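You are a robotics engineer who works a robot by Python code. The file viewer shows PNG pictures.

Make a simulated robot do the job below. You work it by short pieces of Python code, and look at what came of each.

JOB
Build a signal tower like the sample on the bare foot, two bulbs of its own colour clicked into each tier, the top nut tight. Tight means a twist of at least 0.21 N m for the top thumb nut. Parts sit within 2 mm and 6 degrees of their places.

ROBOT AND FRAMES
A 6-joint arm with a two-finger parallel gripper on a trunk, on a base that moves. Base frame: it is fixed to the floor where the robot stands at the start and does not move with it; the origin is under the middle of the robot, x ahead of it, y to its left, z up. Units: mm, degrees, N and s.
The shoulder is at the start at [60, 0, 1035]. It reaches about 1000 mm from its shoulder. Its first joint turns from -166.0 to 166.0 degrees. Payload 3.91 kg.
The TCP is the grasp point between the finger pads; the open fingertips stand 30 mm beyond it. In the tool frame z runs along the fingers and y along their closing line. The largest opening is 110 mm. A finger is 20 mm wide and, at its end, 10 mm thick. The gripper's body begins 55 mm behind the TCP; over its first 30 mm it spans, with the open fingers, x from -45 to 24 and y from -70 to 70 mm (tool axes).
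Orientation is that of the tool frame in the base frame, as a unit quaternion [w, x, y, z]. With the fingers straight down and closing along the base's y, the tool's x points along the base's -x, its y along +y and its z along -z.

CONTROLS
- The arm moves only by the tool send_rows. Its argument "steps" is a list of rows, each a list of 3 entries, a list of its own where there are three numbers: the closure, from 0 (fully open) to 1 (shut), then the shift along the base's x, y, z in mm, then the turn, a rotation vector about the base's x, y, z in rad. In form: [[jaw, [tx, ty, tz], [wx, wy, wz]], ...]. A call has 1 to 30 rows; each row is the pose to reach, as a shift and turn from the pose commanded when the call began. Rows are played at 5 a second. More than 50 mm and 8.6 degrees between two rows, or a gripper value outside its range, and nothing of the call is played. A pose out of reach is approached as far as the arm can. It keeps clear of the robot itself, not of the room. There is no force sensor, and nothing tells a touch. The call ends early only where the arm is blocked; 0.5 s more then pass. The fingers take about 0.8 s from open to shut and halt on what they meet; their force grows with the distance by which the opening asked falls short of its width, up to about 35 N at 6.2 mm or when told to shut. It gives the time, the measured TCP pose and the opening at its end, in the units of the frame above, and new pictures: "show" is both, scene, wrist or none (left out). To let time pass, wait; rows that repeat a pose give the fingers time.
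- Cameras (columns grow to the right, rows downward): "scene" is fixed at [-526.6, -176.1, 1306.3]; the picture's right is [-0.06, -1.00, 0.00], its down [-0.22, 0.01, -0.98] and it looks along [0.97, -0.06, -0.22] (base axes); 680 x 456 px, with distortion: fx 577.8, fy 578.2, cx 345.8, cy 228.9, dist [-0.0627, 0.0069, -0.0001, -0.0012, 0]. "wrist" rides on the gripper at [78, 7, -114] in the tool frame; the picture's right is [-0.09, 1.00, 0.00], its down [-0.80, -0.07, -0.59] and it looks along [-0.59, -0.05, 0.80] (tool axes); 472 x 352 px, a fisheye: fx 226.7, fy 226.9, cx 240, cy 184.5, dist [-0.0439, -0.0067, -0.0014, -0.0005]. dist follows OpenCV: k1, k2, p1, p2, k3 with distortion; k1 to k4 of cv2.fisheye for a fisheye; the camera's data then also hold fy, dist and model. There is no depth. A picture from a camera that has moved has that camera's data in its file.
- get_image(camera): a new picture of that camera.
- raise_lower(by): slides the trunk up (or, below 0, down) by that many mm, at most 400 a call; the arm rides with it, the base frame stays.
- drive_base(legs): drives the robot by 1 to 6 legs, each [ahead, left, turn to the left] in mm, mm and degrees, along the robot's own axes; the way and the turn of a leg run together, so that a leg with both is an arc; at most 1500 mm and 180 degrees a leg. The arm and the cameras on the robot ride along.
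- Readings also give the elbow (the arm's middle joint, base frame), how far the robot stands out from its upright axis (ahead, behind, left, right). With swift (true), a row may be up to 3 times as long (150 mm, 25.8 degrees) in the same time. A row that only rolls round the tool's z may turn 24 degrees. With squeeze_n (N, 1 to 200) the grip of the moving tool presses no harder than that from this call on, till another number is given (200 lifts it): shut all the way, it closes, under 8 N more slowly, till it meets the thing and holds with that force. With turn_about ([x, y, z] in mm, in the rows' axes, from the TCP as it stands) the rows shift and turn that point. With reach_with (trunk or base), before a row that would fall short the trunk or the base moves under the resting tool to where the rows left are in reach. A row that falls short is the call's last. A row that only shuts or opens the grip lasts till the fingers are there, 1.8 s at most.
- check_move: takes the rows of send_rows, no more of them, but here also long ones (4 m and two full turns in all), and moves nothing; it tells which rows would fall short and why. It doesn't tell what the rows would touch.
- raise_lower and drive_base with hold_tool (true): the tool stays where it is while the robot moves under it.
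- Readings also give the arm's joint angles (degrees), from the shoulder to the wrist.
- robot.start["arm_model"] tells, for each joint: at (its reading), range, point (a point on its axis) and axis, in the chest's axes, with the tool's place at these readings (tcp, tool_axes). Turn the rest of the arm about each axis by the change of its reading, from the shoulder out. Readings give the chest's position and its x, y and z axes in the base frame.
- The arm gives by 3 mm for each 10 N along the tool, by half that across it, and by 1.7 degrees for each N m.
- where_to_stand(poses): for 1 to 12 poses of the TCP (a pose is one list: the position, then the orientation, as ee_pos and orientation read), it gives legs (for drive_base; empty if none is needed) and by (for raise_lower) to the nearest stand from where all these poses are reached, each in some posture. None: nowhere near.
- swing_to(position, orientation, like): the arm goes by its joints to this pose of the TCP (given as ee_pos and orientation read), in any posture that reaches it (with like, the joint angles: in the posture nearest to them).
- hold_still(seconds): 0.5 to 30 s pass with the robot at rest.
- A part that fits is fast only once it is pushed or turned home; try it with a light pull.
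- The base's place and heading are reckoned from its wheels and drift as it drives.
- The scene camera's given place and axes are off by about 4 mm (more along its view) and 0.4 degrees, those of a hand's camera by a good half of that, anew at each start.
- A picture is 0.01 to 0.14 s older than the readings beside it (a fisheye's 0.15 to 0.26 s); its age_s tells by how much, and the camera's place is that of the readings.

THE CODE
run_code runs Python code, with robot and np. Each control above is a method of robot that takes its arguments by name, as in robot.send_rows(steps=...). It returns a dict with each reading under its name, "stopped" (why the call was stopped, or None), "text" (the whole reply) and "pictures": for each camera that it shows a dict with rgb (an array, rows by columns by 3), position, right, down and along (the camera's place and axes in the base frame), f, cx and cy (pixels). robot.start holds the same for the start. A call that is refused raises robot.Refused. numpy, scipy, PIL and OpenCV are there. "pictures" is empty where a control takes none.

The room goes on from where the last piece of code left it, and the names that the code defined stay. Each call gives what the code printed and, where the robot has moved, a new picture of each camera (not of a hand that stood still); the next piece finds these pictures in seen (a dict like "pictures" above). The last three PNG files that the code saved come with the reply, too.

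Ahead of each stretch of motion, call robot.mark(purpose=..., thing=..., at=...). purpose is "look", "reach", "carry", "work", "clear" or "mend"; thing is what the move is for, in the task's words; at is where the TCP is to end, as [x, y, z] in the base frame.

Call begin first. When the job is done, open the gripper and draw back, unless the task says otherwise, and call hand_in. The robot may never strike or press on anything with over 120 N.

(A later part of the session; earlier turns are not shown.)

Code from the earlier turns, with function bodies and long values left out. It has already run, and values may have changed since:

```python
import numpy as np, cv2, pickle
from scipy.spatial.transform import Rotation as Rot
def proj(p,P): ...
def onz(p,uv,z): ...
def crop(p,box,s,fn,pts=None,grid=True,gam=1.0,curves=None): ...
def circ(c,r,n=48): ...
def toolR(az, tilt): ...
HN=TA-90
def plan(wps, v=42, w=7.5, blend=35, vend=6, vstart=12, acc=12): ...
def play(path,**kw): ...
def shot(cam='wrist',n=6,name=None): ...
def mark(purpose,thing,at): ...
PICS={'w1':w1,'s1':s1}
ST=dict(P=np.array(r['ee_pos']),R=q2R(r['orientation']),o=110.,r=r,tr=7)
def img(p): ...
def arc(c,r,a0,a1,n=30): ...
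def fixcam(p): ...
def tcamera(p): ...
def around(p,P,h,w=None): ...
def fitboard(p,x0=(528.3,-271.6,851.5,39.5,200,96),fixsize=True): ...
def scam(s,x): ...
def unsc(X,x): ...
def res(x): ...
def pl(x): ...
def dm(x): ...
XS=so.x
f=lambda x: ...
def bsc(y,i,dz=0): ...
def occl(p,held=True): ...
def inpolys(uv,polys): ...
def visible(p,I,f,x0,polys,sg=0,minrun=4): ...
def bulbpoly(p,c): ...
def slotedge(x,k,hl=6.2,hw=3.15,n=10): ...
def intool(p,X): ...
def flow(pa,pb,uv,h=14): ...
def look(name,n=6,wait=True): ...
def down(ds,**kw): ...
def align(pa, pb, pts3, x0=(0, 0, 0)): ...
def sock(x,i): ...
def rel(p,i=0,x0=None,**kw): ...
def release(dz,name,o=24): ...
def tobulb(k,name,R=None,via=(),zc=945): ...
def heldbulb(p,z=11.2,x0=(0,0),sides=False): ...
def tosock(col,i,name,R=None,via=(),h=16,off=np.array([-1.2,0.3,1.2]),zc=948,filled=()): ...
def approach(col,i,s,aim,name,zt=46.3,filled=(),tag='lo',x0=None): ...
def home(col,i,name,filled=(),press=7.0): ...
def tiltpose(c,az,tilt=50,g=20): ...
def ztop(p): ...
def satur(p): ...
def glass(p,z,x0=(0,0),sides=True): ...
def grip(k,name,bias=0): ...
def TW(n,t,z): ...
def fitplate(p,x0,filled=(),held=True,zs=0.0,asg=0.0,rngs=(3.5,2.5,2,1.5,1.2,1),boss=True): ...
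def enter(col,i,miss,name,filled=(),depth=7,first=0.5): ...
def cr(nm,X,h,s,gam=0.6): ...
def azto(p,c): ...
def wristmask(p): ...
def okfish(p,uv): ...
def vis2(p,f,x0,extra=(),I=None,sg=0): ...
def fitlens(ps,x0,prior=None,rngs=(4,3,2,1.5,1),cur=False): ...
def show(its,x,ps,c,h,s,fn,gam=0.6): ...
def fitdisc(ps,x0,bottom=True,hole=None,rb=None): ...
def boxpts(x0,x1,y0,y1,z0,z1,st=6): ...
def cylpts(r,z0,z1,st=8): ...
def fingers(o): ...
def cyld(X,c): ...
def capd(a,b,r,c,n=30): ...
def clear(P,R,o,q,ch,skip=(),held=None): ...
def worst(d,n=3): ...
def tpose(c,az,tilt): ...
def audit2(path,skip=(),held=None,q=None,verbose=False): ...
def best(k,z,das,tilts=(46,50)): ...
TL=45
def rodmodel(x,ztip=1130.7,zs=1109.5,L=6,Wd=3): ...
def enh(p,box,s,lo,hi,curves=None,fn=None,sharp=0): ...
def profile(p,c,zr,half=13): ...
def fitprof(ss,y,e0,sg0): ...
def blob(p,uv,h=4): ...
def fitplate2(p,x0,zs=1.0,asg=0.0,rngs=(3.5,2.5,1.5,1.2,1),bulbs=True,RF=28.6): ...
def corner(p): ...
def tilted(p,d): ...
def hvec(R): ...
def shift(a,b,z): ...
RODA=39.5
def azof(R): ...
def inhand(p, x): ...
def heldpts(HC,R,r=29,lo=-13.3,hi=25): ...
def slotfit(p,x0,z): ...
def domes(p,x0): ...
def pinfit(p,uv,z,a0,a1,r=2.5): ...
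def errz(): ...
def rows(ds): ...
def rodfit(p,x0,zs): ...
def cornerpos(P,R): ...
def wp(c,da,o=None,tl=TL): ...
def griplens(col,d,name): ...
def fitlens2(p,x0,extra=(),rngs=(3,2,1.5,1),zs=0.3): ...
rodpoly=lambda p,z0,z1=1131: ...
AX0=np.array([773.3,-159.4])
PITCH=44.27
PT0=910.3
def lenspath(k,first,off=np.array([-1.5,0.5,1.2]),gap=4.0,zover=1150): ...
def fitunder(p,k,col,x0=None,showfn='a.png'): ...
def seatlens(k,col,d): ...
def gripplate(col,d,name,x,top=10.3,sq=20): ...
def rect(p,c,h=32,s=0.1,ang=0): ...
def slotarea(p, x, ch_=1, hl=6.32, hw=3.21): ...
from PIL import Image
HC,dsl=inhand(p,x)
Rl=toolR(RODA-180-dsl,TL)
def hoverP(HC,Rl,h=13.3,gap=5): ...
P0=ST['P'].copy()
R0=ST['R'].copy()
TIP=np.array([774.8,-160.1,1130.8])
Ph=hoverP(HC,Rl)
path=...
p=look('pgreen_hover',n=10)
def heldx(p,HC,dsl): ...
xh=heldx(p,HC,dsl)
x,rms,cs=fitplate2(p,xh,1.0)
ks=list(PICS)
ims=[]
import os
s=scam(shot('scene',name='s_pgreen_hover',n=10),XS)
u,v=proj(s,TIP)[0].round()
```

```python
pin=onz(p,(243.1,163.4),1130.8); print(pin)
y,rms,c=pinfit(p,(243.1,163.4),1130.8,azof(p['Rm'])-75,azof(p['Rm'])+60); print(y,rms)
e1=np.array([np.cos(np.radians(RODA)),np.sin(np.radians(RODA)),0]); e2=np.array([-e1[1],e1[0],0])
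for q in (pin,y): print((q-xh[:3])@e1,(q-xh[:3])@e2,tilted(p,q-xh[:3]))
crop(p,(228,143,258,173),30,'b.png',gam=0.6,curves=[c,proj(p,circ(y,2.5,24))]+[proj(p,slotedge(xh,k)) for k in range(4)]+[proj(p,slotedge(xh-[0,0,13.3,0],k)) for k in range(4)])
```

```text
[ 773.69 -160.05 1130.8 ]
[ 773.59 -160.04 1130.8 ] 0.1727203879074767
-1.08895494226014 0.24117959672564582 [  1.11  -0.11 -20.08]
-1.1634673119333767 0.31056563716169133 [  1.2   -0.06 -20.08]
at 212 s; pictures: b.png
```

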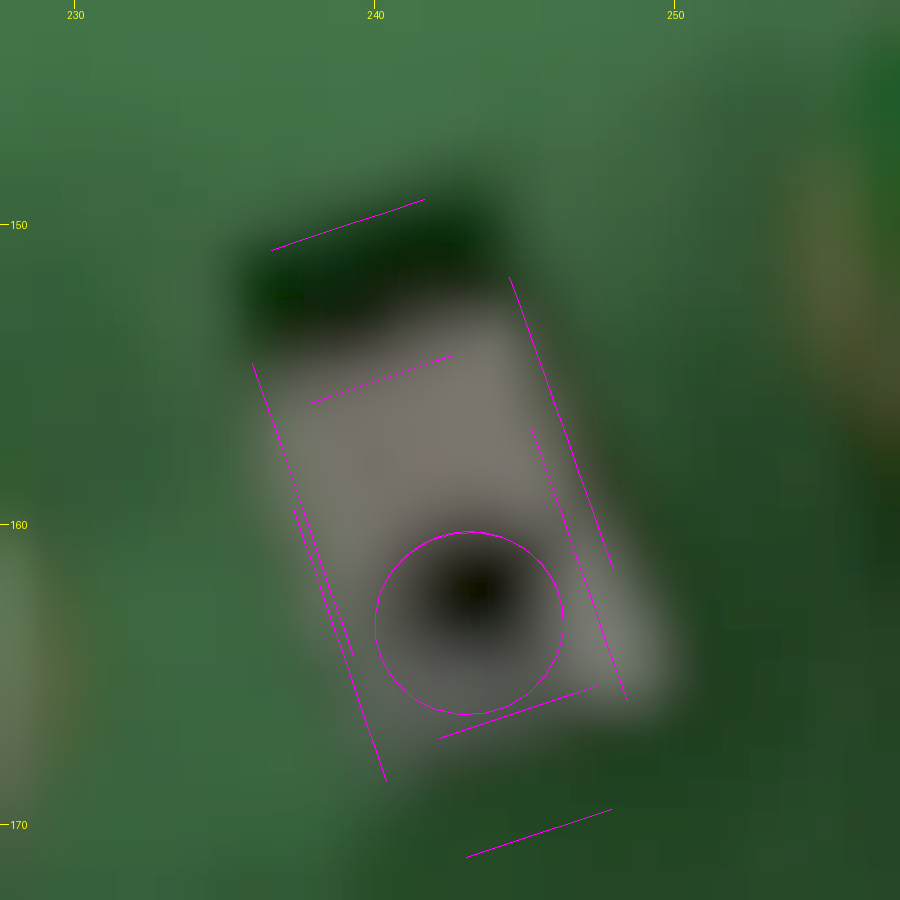

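```python
mark('carry','green plate',ST['P']+[0,0,-24])
e0=errz()
rows([(0.9,-0.1,-4),(0.9,-0.1,-8),(0.9,-0.1,-11)])
print('errz',errz())
if errz()<3.2:
    rows([(0,0,-6),(0,0,-12.5)])
p=look('pgreen_pin',n=10); p['col']='green'
xh=heldx(p,HC,dsl); print('by grip',xh,'bottom',xh[2]-13.3)
crop(p,(190,105,295,205),10,'a.png',gam=0.6)
enh(p,(228,143,258,173),30,0,160,curves=[proj(p,circ([xh[0],xh[1],1130.8],2.5,24))]+[proj(p,slotedge(xh,k)) for k in range(4)],fn='b.png',sharp=0.8)
```

```text
t 212.7 cmd [ 787.9  -154.62 1156.04] err [0.1  0.02 3.36] rot [ 0.01  0.26 -0.04] open 55.1 q [-29.1  34.2  84.8 -30.5  95.1 -38.9] chz 1108.9 
errz 3.3593121181638708
pgreen_pin off [0.37 0.17 2.81]
by grip [ 774.4  -160.65 1140.39  -50.65] bottom 1127.0935495140661
at 213 s; pictures: scene, wrist, a.png, b.png
```

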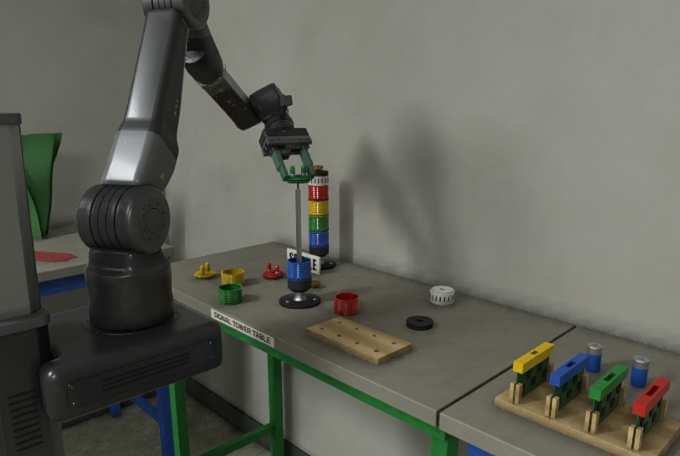

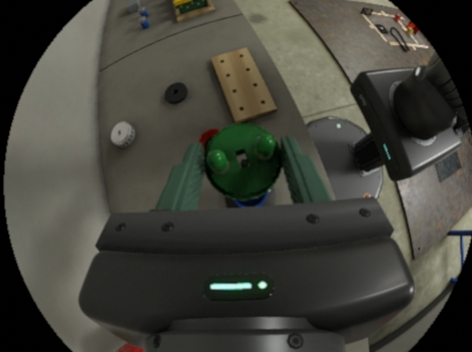

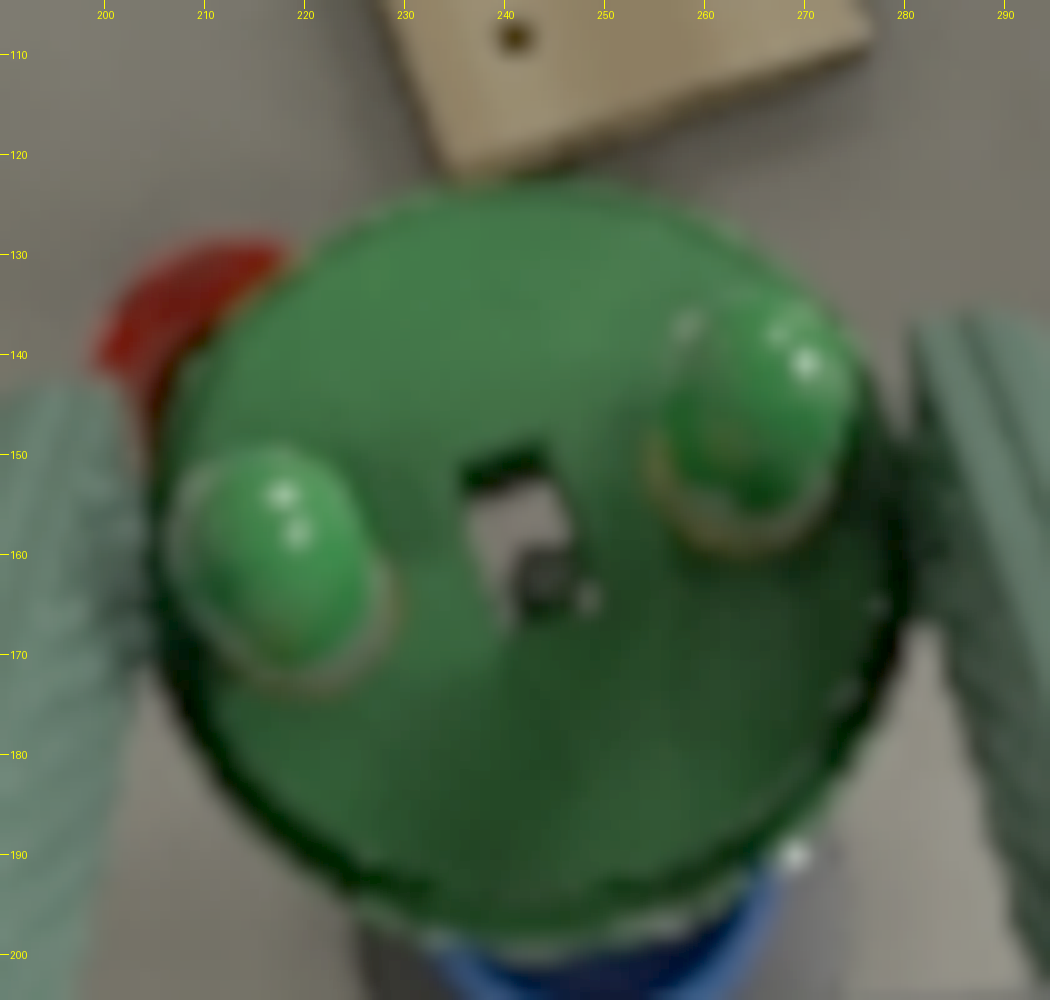

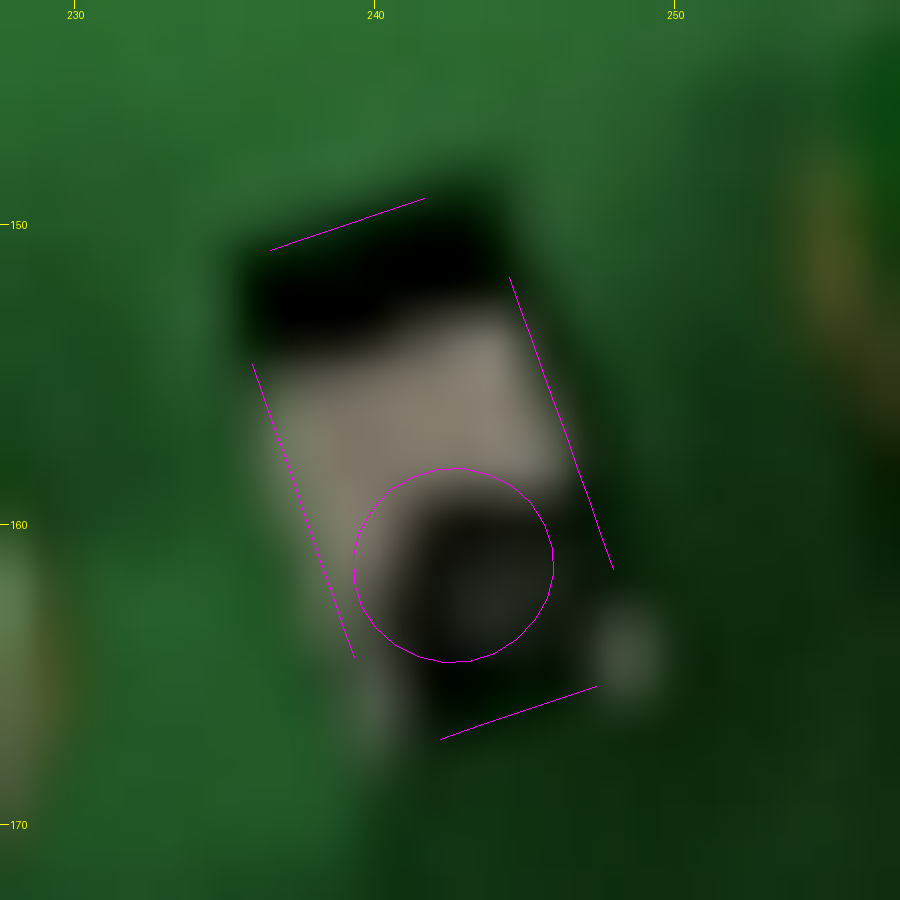

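```python
y,rms,c=pinfit(p,(244,161.7),1130.8,azof(p['Rm'])-10,azof(p['Rm'])+110); print(y,rms,tilted(p,y-xh[:3]))
rows([(-0.2,0.7,-4),(-0.2,0.7,-9),(-0.2,0.7,-13)])
p=look('pgreen_pin2',n=10); p['col']='green'
xh=heldx(p,HC,dsl); print('by grip',xh,'bottom',xh[2]-13.3)
crop(p,(190,105,295,205),10,'a.png',gam=0.6)
enh(p,(228,143,258,173),30,0,160,curves=[proj(p,circ([xh[0],xh[1],1130.8],2.5,24))]+[proj(p,slotedge(xh,k)) for k in range(4)],fn='b.png',sharp=0.8)
```

```text
[ 774.58 -159.6  1130.8 ] 0.10012940626060444 [-0.6   0.87 -9.59]
t 214.1 cmd [ 787.79 -153.9  1143.04] err [0.91 0.6  1.56] rot [-0.06 -0.13 -0.09] open 55.1 q [-29.1  35.1  85.8 -30.3  93.4 -37.8] chz 1108.9 
pgreen_pin2 off [0.57 0.14 1.96]
by grip [ 774.52 -160.02 1126.53  -50.42] bottom 1113.230364026383
at 215 s; pictures: scene, wrist, a.png, b.png
```

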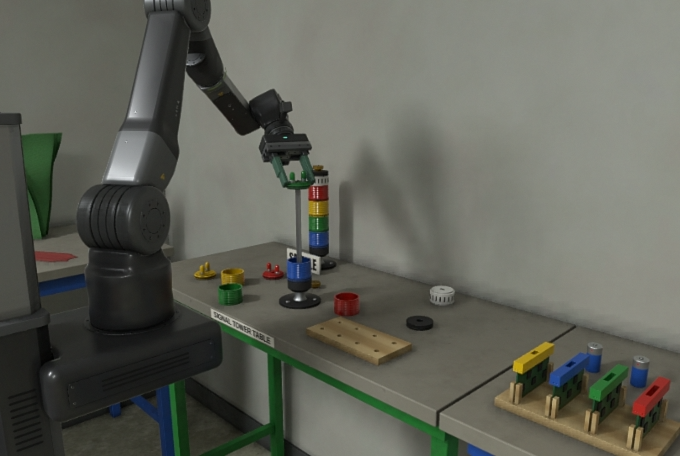

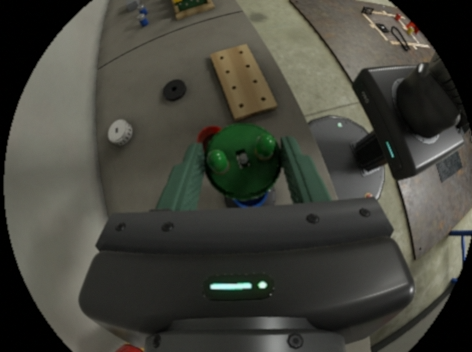

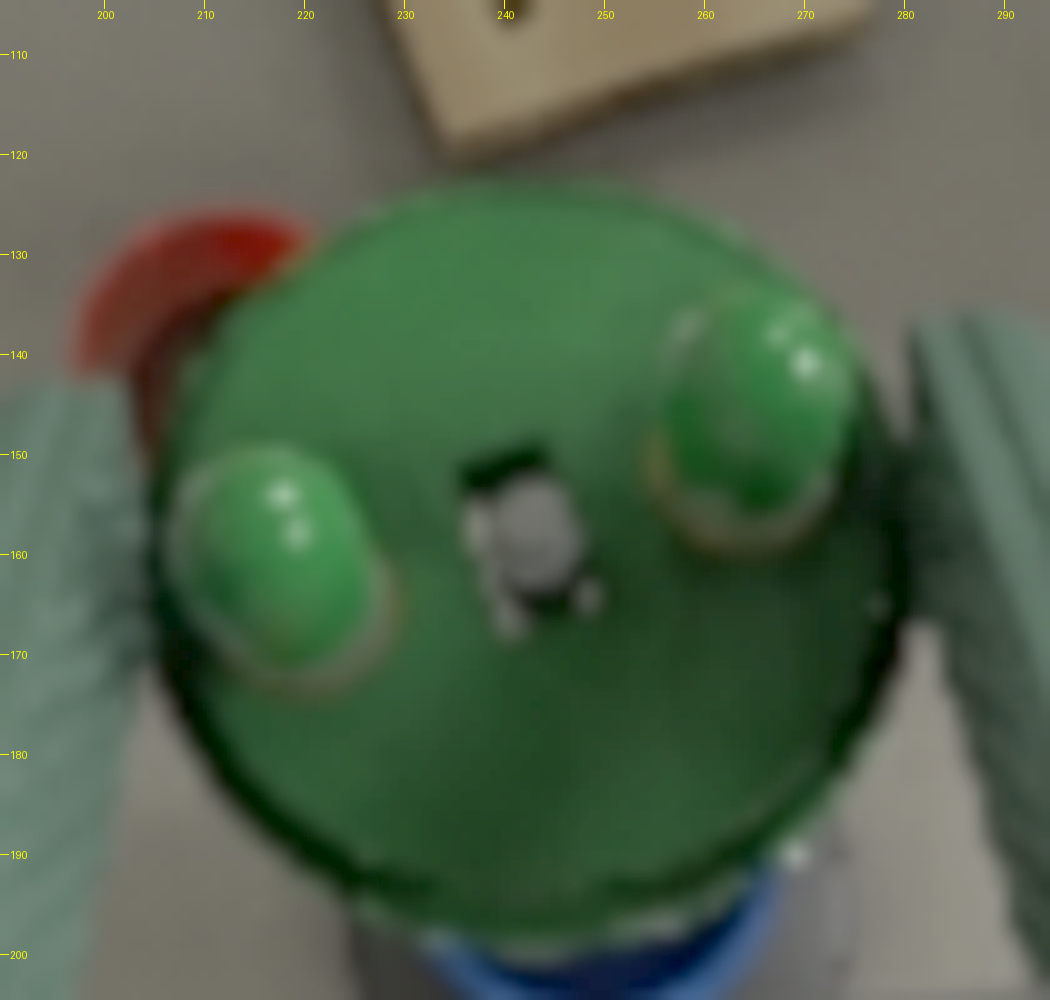

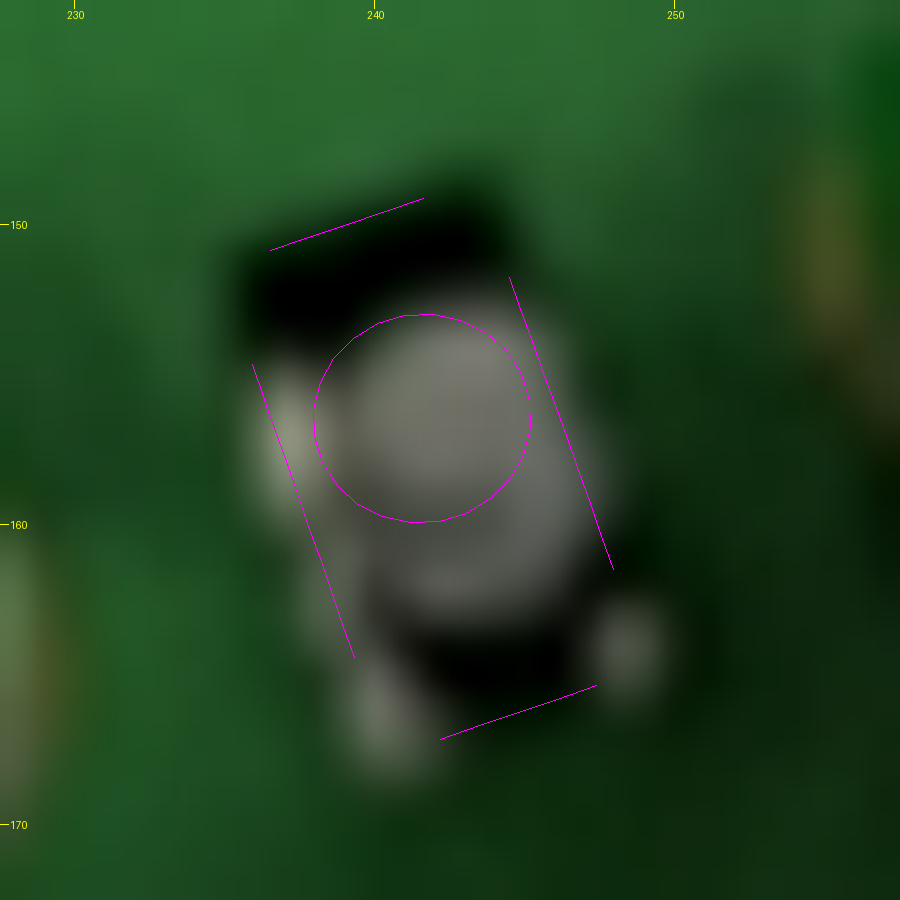

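```python
rows([(0,0.6,-3),(0,0.6,-6),(0,0.6,-9)])
print('errz',errz())
if errz()<3.3:
    rows([(0,0,-4),(0,0,-8)])
p=look('pgreen_sh',n=8); p['col']='green'
xh=heldx(p,HC,dsl); print('by grip',xh,'bottom',xh[2]-13.3)
crop(p,(190,105,295,205),10,'a.png',gam=0.6,curves=[proj(p,slotedge(xh,k)) for k in range(4)])
s=scam(shot('scene',name='s_pgreen_sh',n=10),XS)
u,v=proj(s,TIP)[0].round(); crop(s,(u-25,v-20,u+25,v+30),18,'b.png',gam=0.7)
```

```text
t 215.5 cmd [ 787.54 -153.36 1134.04] err [-0.74 -0.14  1.86] rot [-0.02 -0.12  0.01] open 55.1 q [-29.2  35.6  86.6 -30.3  92.2 -37.1] chz 1108.9 
errz 1.8593121181638708
t 216.2 cmd [ 787.54 -153.36 1126.04] err [-0.64  0.56  1.66] rot [-0.04 -0.01  0.  ] open 55.1 q [-29.2  36.2  87.2 -30.4  91.2 -36.5] chz 1108.9 
pgreen_sh off [-1.28 -0.22  2.27]
by grip [ 772.43 -159.88 1109.85  -50.25] bottom 1096.554700379744
at 217 s; pictures: scene, wrist, a.png, b.png
```

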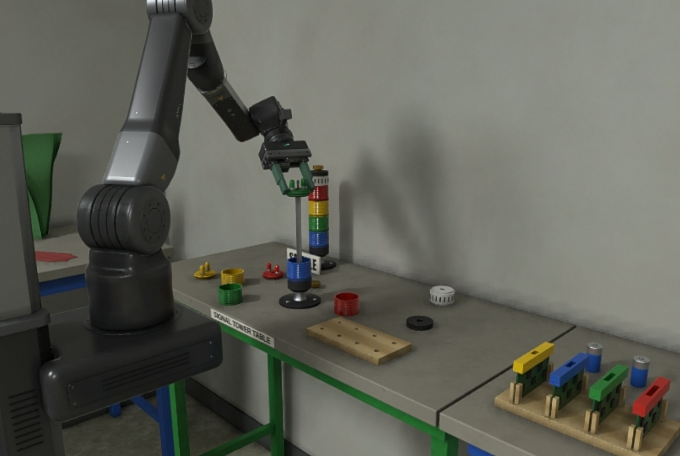

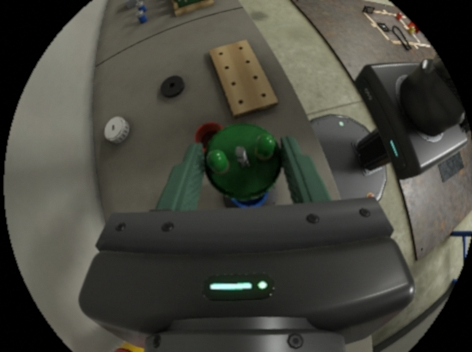

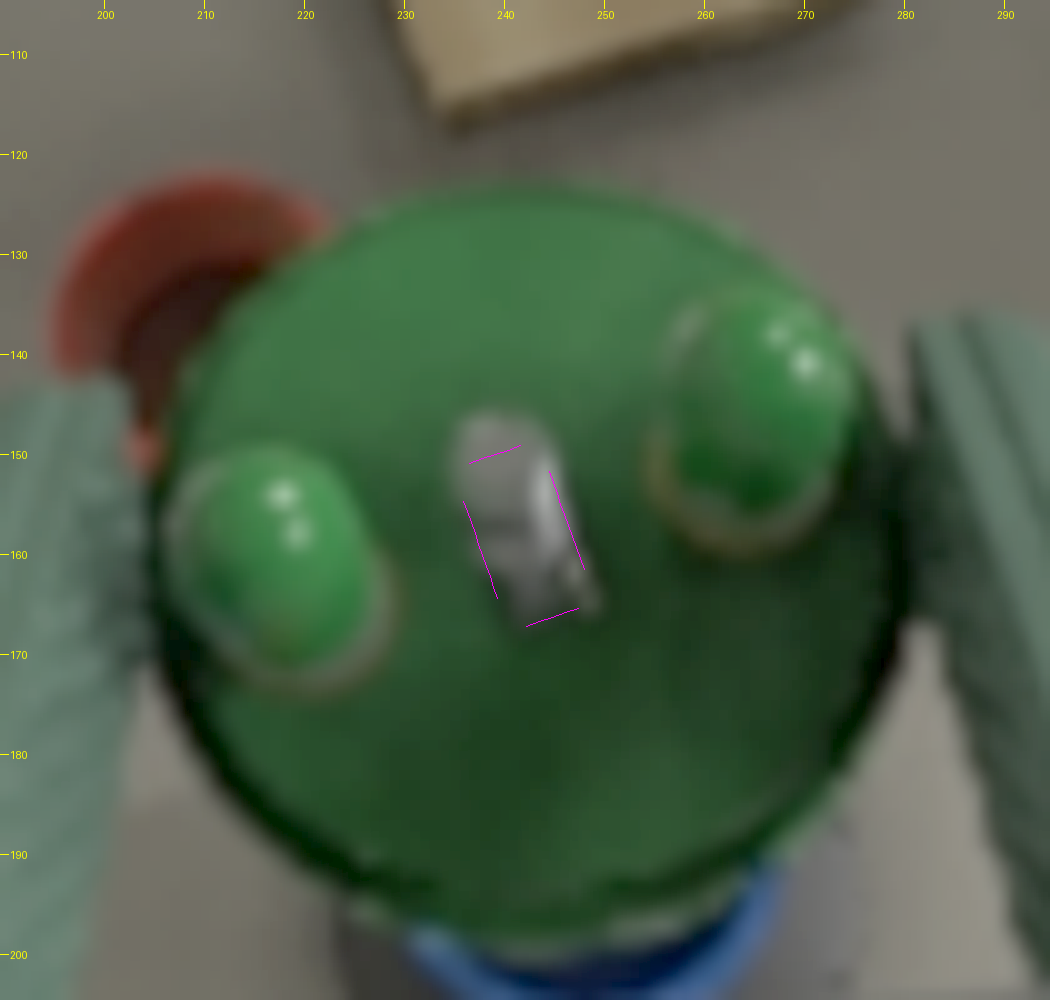

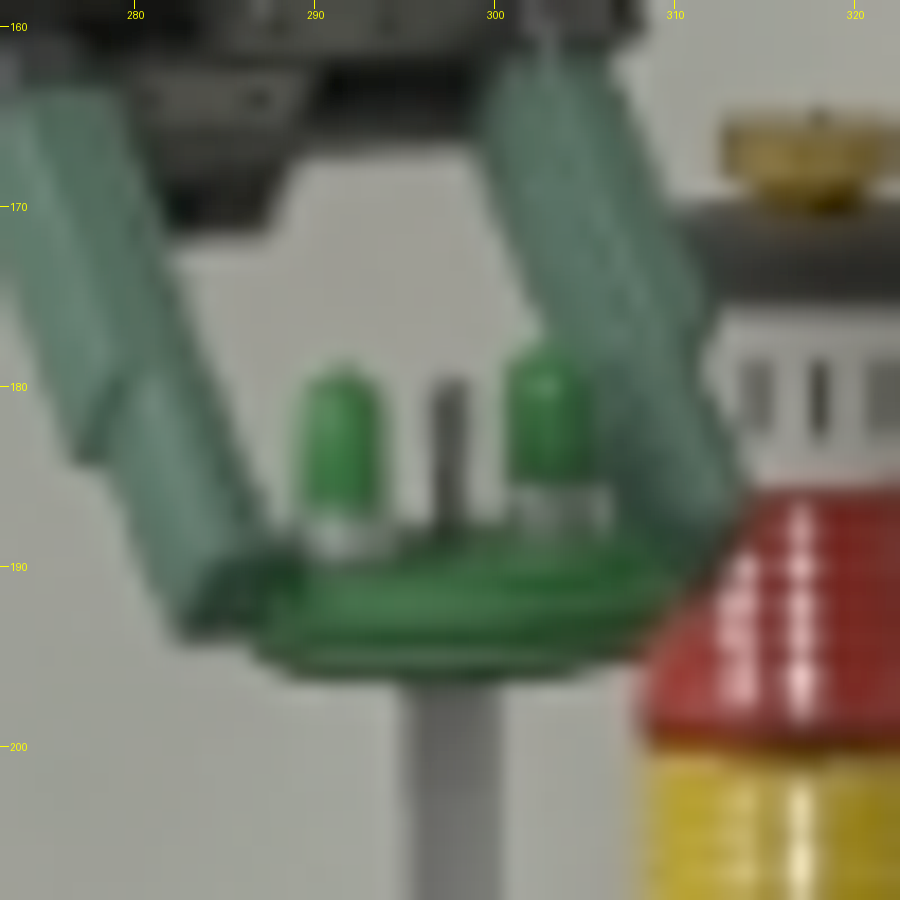

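```python
def slide(k_top,name,off=np.array([-0.3,0.2,1.5]),pre=0.8):
    tgt=np.r_[AX0,k_top-pre]-ST['R']@HC-off
    path=plan([(tgt+[0,0,7],ST['R'],None)],v=24,vstart=10,vend=5)
    path+= [(tgt+[0,0,z],ST['R'],ST['o']) for z in (4,1.8,0)]
    print(audit2(path,skip=('tower',)),ST['P'],tgt)
    mark('carry',name,tgt); play(path)
slide(PT0+PITCH,'green plate')
p=look('pgreen_seat',n=10); p['col']='green'
xh=heldx(p,HC,dsl); print('by grip',xh,'seat',PT0+PITCH)
crop(p,(190,105,295,205),10,'a.png',gam=0.6,curves=[proj(p,slotedge(xh,k)) for k in range(4)])
s=scam(shot('scene',name='s_pgreen_seat',n=10),XS)
u,v=proj(s,[773,-159,PT0+PITCH])[0].round(); crop(s,(u-25,v-30,u+35,v+30),16,'b.png',gam=0.6)
```

```text
rows 11 ok True [('tower', 21), ('l_red', 107), ('nut', 115), ('sample', 121), ('l_green', 123)] qend [-29.  52.  92. -32.  74. -26.] max dq [0. 2. 1. 0. 3. 2.]
(True, np.float64(21.334053701008575), array([-29.15,  51.54,  92.15, -31.7 ,  73.87, -26.1 ])) [ 787.54 -153.36 1126.04] [ 787.48 -153.36  970.71]
t 219.1 cmd [ 787.48 -153.36  970.71] err [0.32 1.26 4.89] rot [ 0.12 -0.24 -0.05] open 55.1 q [-29.2  51.   92.2 -31.6  74.  -26.3] chz 1109.2 
pgreen_seat off [-0.08  0.61  4.33]
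by grip [ 773.59 -159.02  956.56  -50.32] seat 954.5699999999999
at 220 s; pictures: scene, wrist, a.png, b.png
```

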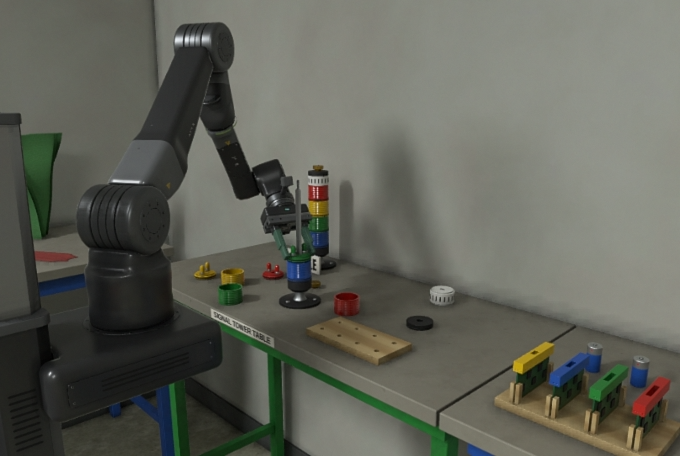

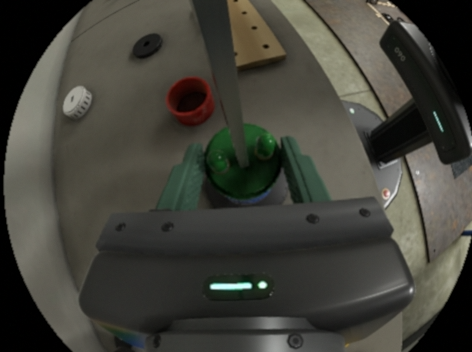

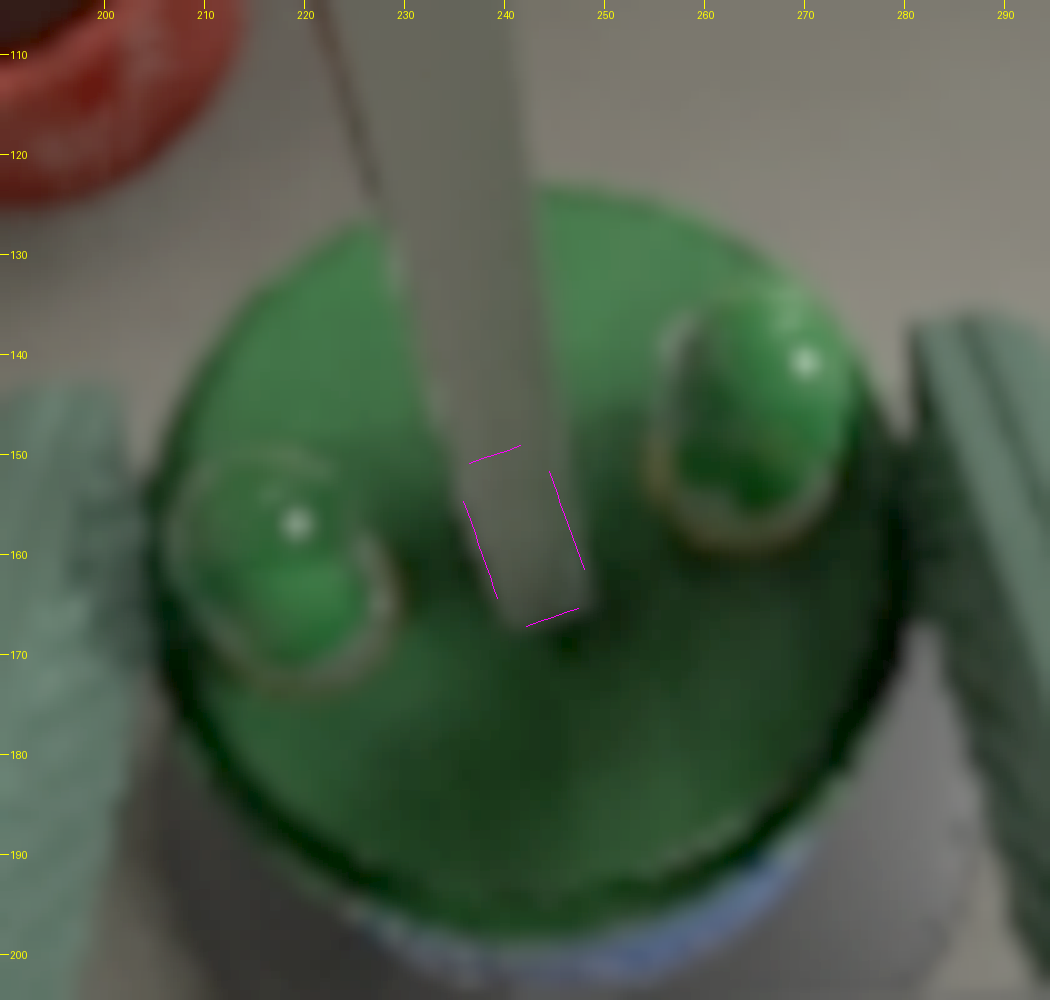

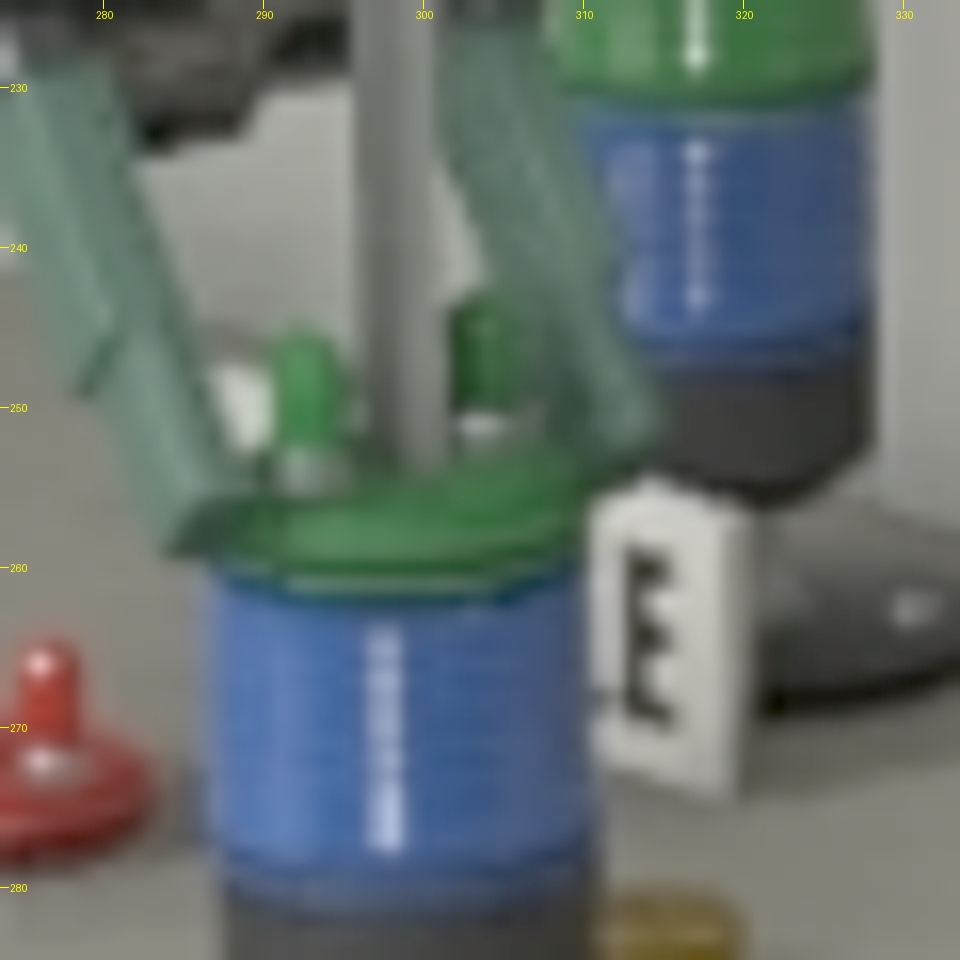

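```python
def front(s,c,r,h=80): a=azto(s,c); return proj(s,arc(np.array(c,float),r,a-h,a+h,30))
ims=[]
for nm,wn in [('s_pgreen_hover','pgreen_hover'),('s_pgreen_seat','pgreen_seat')]:
    s=scam(PICS[nm],XS); q=fixcam(PICS[wn]); c=heldx(q,HC,dsl)[:3]
    cs=[front(s,c,25.2,180),front(s,c-[0,0,3.1],28.5,30),front(s,c-[0,0,11.1],28.5,20),front(s,c-[0,0,13.3],25.2,10)]
    if 'seat' in nm: cs+=[front(s,[773.3,-159.4,907.2],28.5,20),front(s,[773.3,-159.4,899.2],28.5,20)]
    u,v=proj(s,c)[0].round()
    enh(s,(u-17,v-10,u+17,v+(14 if 'hover' in nm else 30)),20,0,170,curves=cs,fn='t.png',sharp=0.6); ims.append(np.array(Image.open('t.png').convert('RGB')))
Image.fromarray(np.vstack(ims)).save('a.png'); os.remove('t.png')
enh(p,(195,165,295,215),12,0,140,curves=[proj(p,circ(xh[:3],25.2,60)),proj(p,circ(xh[:3]-[0,0,3.1],28.5,60)),proj(p,circ([xh[0],xh[1],943.2],28.5,60))],fn='b.png',sharp=0.6)
```

```text
at 220 s; pictures: a.png, b.png
```

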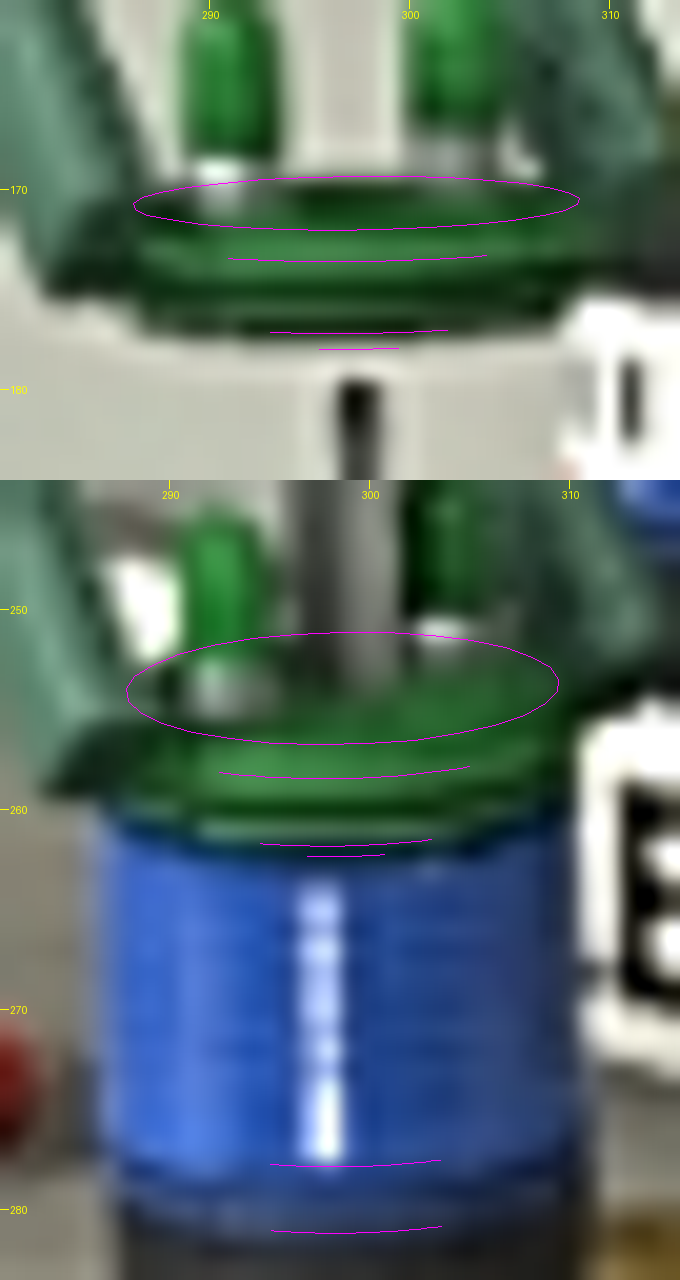

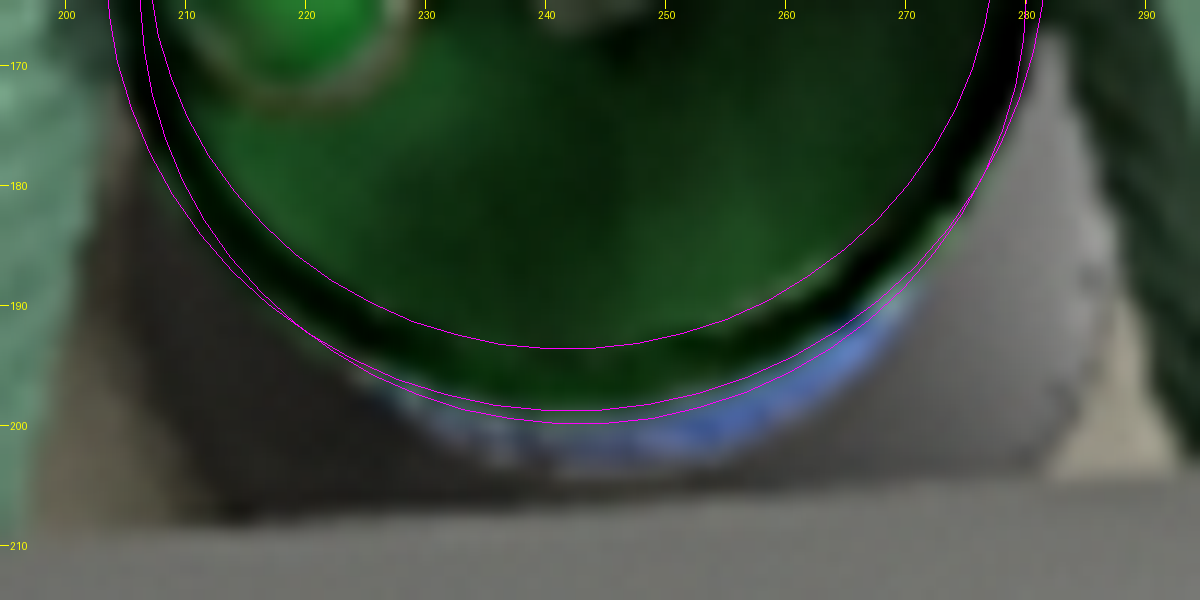

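```python
Pc=ST['P'].copy(); R=ST['R']
def zs(n=1):
    r=ST['r']; 
    Rm=Rot.from_quat(np.roll(r['orientation'],-1)).as_matrix(); return np.array(r['ee_pos'])+Rm@HC
mark('work','green plate',Pc)
play([(Pc+[0,0,0.8]-e2*0.6,R,0),(Pc+[0,0,0.8]-e2*1.3,R,0),(Pc+[0,0,0.6]-e2*1.6,R,0)])
print(zs())
p=look('pgreen_seat2',n=10); xh=heldx(p,HC,dsl); print('by grip',xh,'seat',PT0+PITCH)
s=scam(shot('scene',name='s_pgreen_seat2',n=16),XS); s1=PICS['s_pgreen_seat']
print('flow plate',flow(s1,s,(298,255),h=6),'lens',flow(s1,s,(298,272),h=12))
enh(s,(281,244,315,284),20,0,170,fn='a.png',sharp=0.6)
```

```text
t 220.3 cmd [ 788.5  -154.59  971.31] err [-0.3   0.29  2.99] rot [ 0.   -0.22  0.02] open 55.1 q [-29.   51.1  92.1 -31.7  74.  -26.4] chz 1109.3 
[ 774.39 -160.55  955.81]
pgreen_seat2 off [-0.75  0.3   2.76]
by grip [ 773.94 -160.51  955.57  -50.46] seat 954.5699999999999
flow plate [0.09 0.18] lens [ 0.09 -0.24]
at 221 s; pictures: scene, wrist, a.png
```

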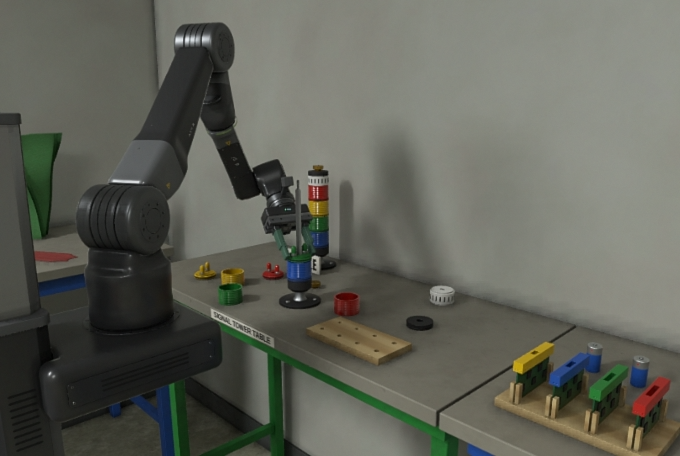

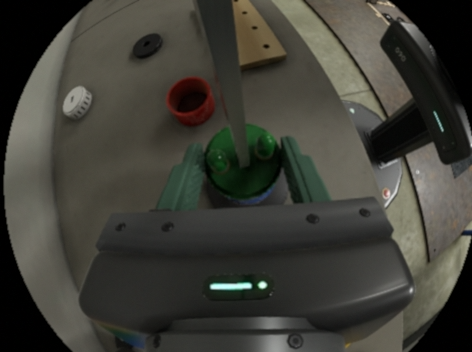

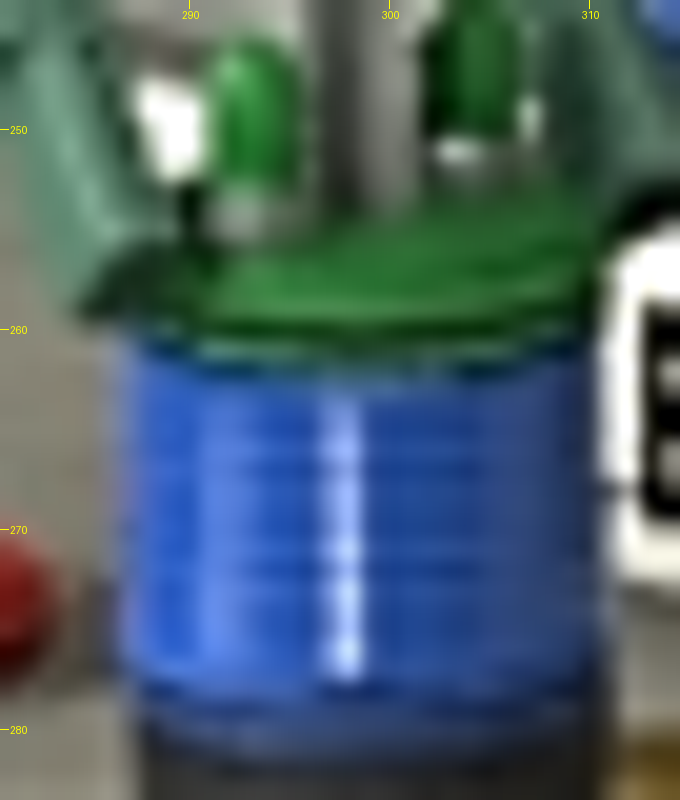

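```python
def flows(sa,sb,pts):
    for n,uv,h in pts: print(n,np.round(flow(sa,sb,uv,h=h),3))
pts=[('body',(281,216),10),('finger L',(281,245),6),('bulb L',(292,249),3),('bulb R',(304,248),3),('plate',(298,257),4),('lens',(298,273),7),('foot',(299,300),14),('red',(346,303),14),('sample',(318,190),10)]
flows(PICS['s_pgreen_seat'],PICS['s_pgreen_seat2'],pts)
print('blue lens then/now'); flows(PICS['s_lblue_seat2'],PICS['s_pgreen_seat2'],[('lens low R',(305,276),6),('foot',(299,300),14)])
```

```text
body [0.47 0.08]
finger L [0.41 0.15]
bulb L [ 0.35 -0.04]
bulb R [-0.    0.18]
plate [0.29 0.3 ]
lens [ 0.09 -0.52]
foot [ 0. -0.]
red [-0.01 -0.  ]
sample [ 0. -0.]
blue lens then/now
lens low R [ 0.08 -0.24]
foot [0. 0.]
at 221 s; pictures: none, as the robot has not moved
```

```python
import matplotlib
print(matplotlib.__version__)
```

```text
Traceback (most recent call last):
  File "code112", line 1, in <module>
    import matplotlib
ModuleNotFoundError: No module named 'matplotlib'
at 221 s; pictures: none, as the robot has not moved
```

```python
def unwrap(s,c,z0,z1,r=28.5,h=55,dz=0.2,na=111):
    a=azto(s,np.r_[c,z0]); A=np.radians(np.linspace(a-h,a+h,na)); Z=np.arange(z1,z0,-dz)
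    X=np.stack(np.broadcast_arrays(c[0]+r*np.cos(A)[None],c[1]+r*np.sin(A)[None],Z[:,None]),-1)
    uv=proj(s,X.reshape(-1,3)).astype(np.float32).reshape(len(Z),na,2)
    return cv2.remap(img(s).astype(np.float32),uv[...,0],uv[...,1],cv2.INTER_CUBIC),Z
from PIL import ImageDraw
def strips(items,z0,z1,dz=0.2,fn='a.png',gain=170):
    cols=[]
    for s,c in items:
        U,Z=unwrap(s,c,z0,z1,dz=dz); m=U[:,20:-20].mean(1,keepdims=True).repeat(70,1)
        cols+= [U,m,np.zeros((len(Z),6,3))]
    W=np.hstack([np.zeros((len(Z),40,3))]+cols); im=Image.fromarray((255*np.clip(W/gain,0,1)**0.8).astype(np.uint8)); d=ImageDraw.Draw(im)
    for z in range(int(z0)//5*5+5,int(z1),5):
        y=(z1-z)/dz; d.line([(30,y),(44,y)],fill=(255,255,0)); d.text((2,y-5),str(z),fill=(255,255,0))
    im.save(fn)
sS=scam(PICS['s_pgreen_hover'],XS); sN=scam(shot('scene',name='s_pgreen_seat3',n=30),XS)
strips([(sS,(1078,-216)),(sN,(1078,-216)),(sN,AX0),(scam(PICS['s_pgreen_seat'],XS),AX0),(sS,AX0)],885,1125,dz=0.22)
```

```text
at 221 s; pictures: a.png
```

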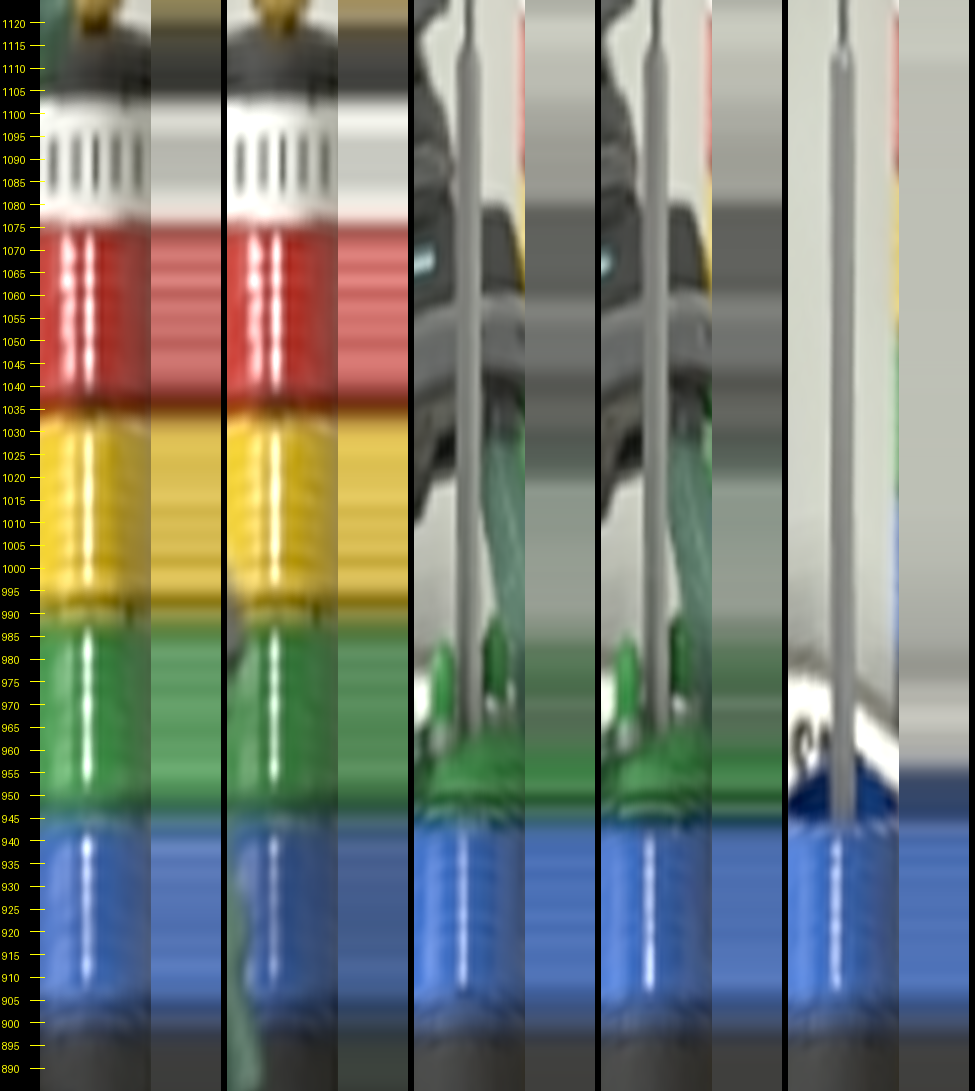

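```python
def strips2(items,h0,h1,dz=0.06,fn='a.png',gain=150):
    cols=[]
    for s,c,zr in items:
        U,Z=unwrap(s,c,zr+h0,zr+h1,dz=dz,na=121); m=U[:,20:-20].mean(1,keepdims=True).repeat(60,1)
        cols+= [U,m,np.zeros((len(Z),6,3))]
    n=min(len(c) for c in cols); W=np.hstack([np.zeros((n,40,3))]+[c[:n] for c in cols]); im=Image.fromarray((255*np.clip(W/gain,0,1)**0.7).astype(np.uint8)); d=ImageDraw.Draw(im)
    for z in range(int(h0)+1,int(h1)):
        if z%2==0: y=(h1-z)/dz; d.line([(30,y),(44,y)],fill=(255,255,0)); d.text((2,y-5),str(z),fill=(255,255,0))
    im.save(fn)
qh=fixcam(PICS['pgreen_hover']); ch_=heldx(qh,HC,dsl); qs=fixcam(PICS['pgreen_sh']); cs_=heldx(qs,HC,dsl)
strips2([(scam(PICS['s_pb_low'],XS),AX0,PT0+9),(scam(PICS['s_pb_seat'],XS),AX0,PT0),(scam(PICS['s_pb_rel'],XS),AX0,PT0),(sN,AX0,PT0+44),(scam(PICS['s_pgreen_seat'],XS),AX0,PT0+44),(sS,ch_[:2],ch_[2]),(scam(PICS['s_pgreen_sh'],XS),cs_[:2],cs_[2])],-24,22)
```

```text
at 221 s; pictures: a.png
```

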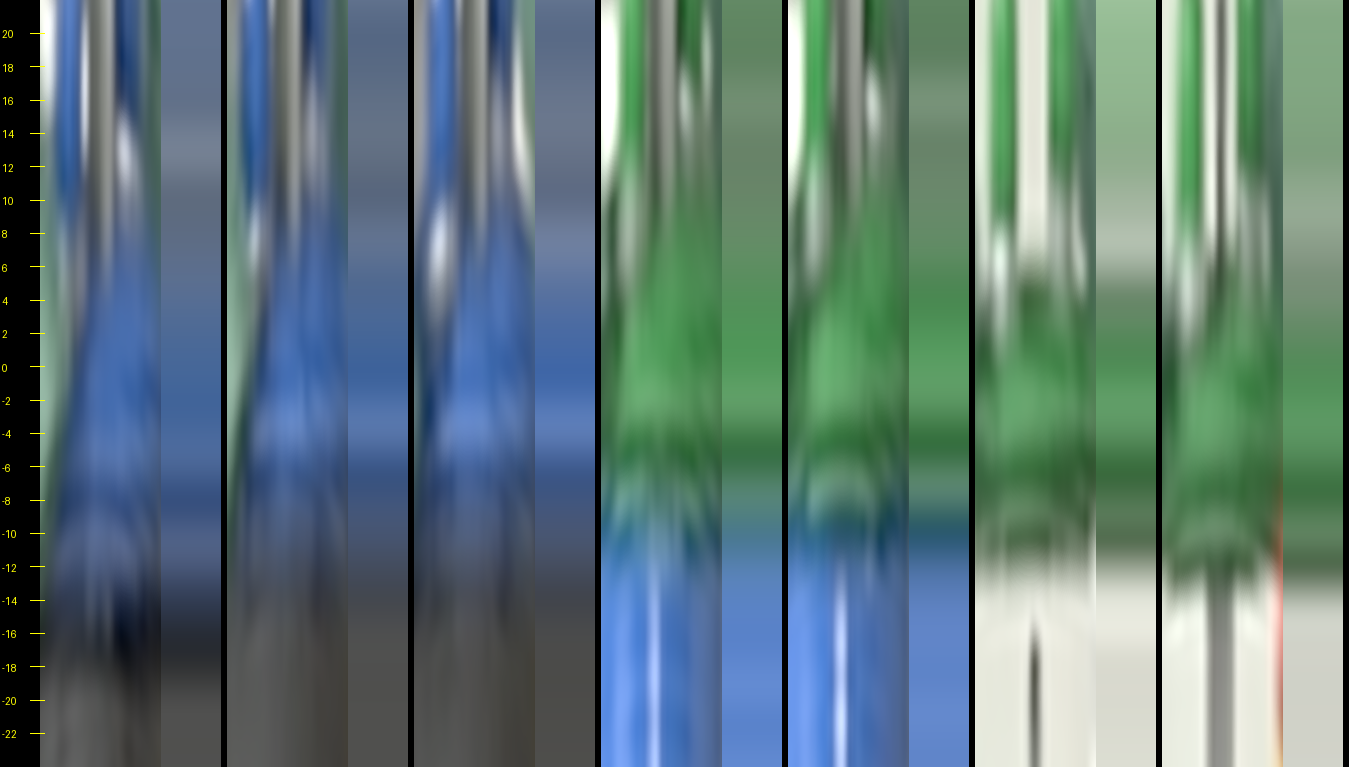

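```python
P1=ST['P'].copy()
mark('work','green plate',P1+[0,0,-2.6])
play([(P1+[0,0,-1.3]+e2*0.2,R,0),(P1+[0,0,-2.6]+e2*0.6,R,0)])
p=look('pgreen_seat4',n=6); xh=heldx(p,HC,dsl); print('by grip',xh,'seat',PT0+44)
s4=scam(shot('scene',name='s_pgreen_seat4',n=24),XS)
flows(sN,s4,pts[:5])
strips2([(scam(PICS['s_pb_rel'],XS),AX0,PT0),(s4,AX0,PT0+44),(sN,AX0,PT0+44),(scam(PICS['s_pgreen_seat'],XS),AX0,PT0+44)],-24,22)
enh(s4,(281,244,315,284),20,0,170,fn='b.png',sharp=0.6)
```

```text
t 221.4 cmd [ 788.12 -154.13  968.71] err [0.08 0.03 5.09] rot [-0.46 -0.21 -0.17] open 55.2 q [-29.1  51.2  92.2 -31.9  73.9 -25.8] chz 1109.6 
pgreen_seat4 off [-0.76  0.81  3.99]
by grip [ 773.53 -159.67  954.26  -50.14] seat 954.3
body [-0.42  0.31]
finger L [-0.19  0.42]
bulb L [-0.23  0.08]
bulb R [0.14 0.23]
plate [-0.17  0.54]
at 222 s; pictures: scene, wrist, a.png, b.png
```

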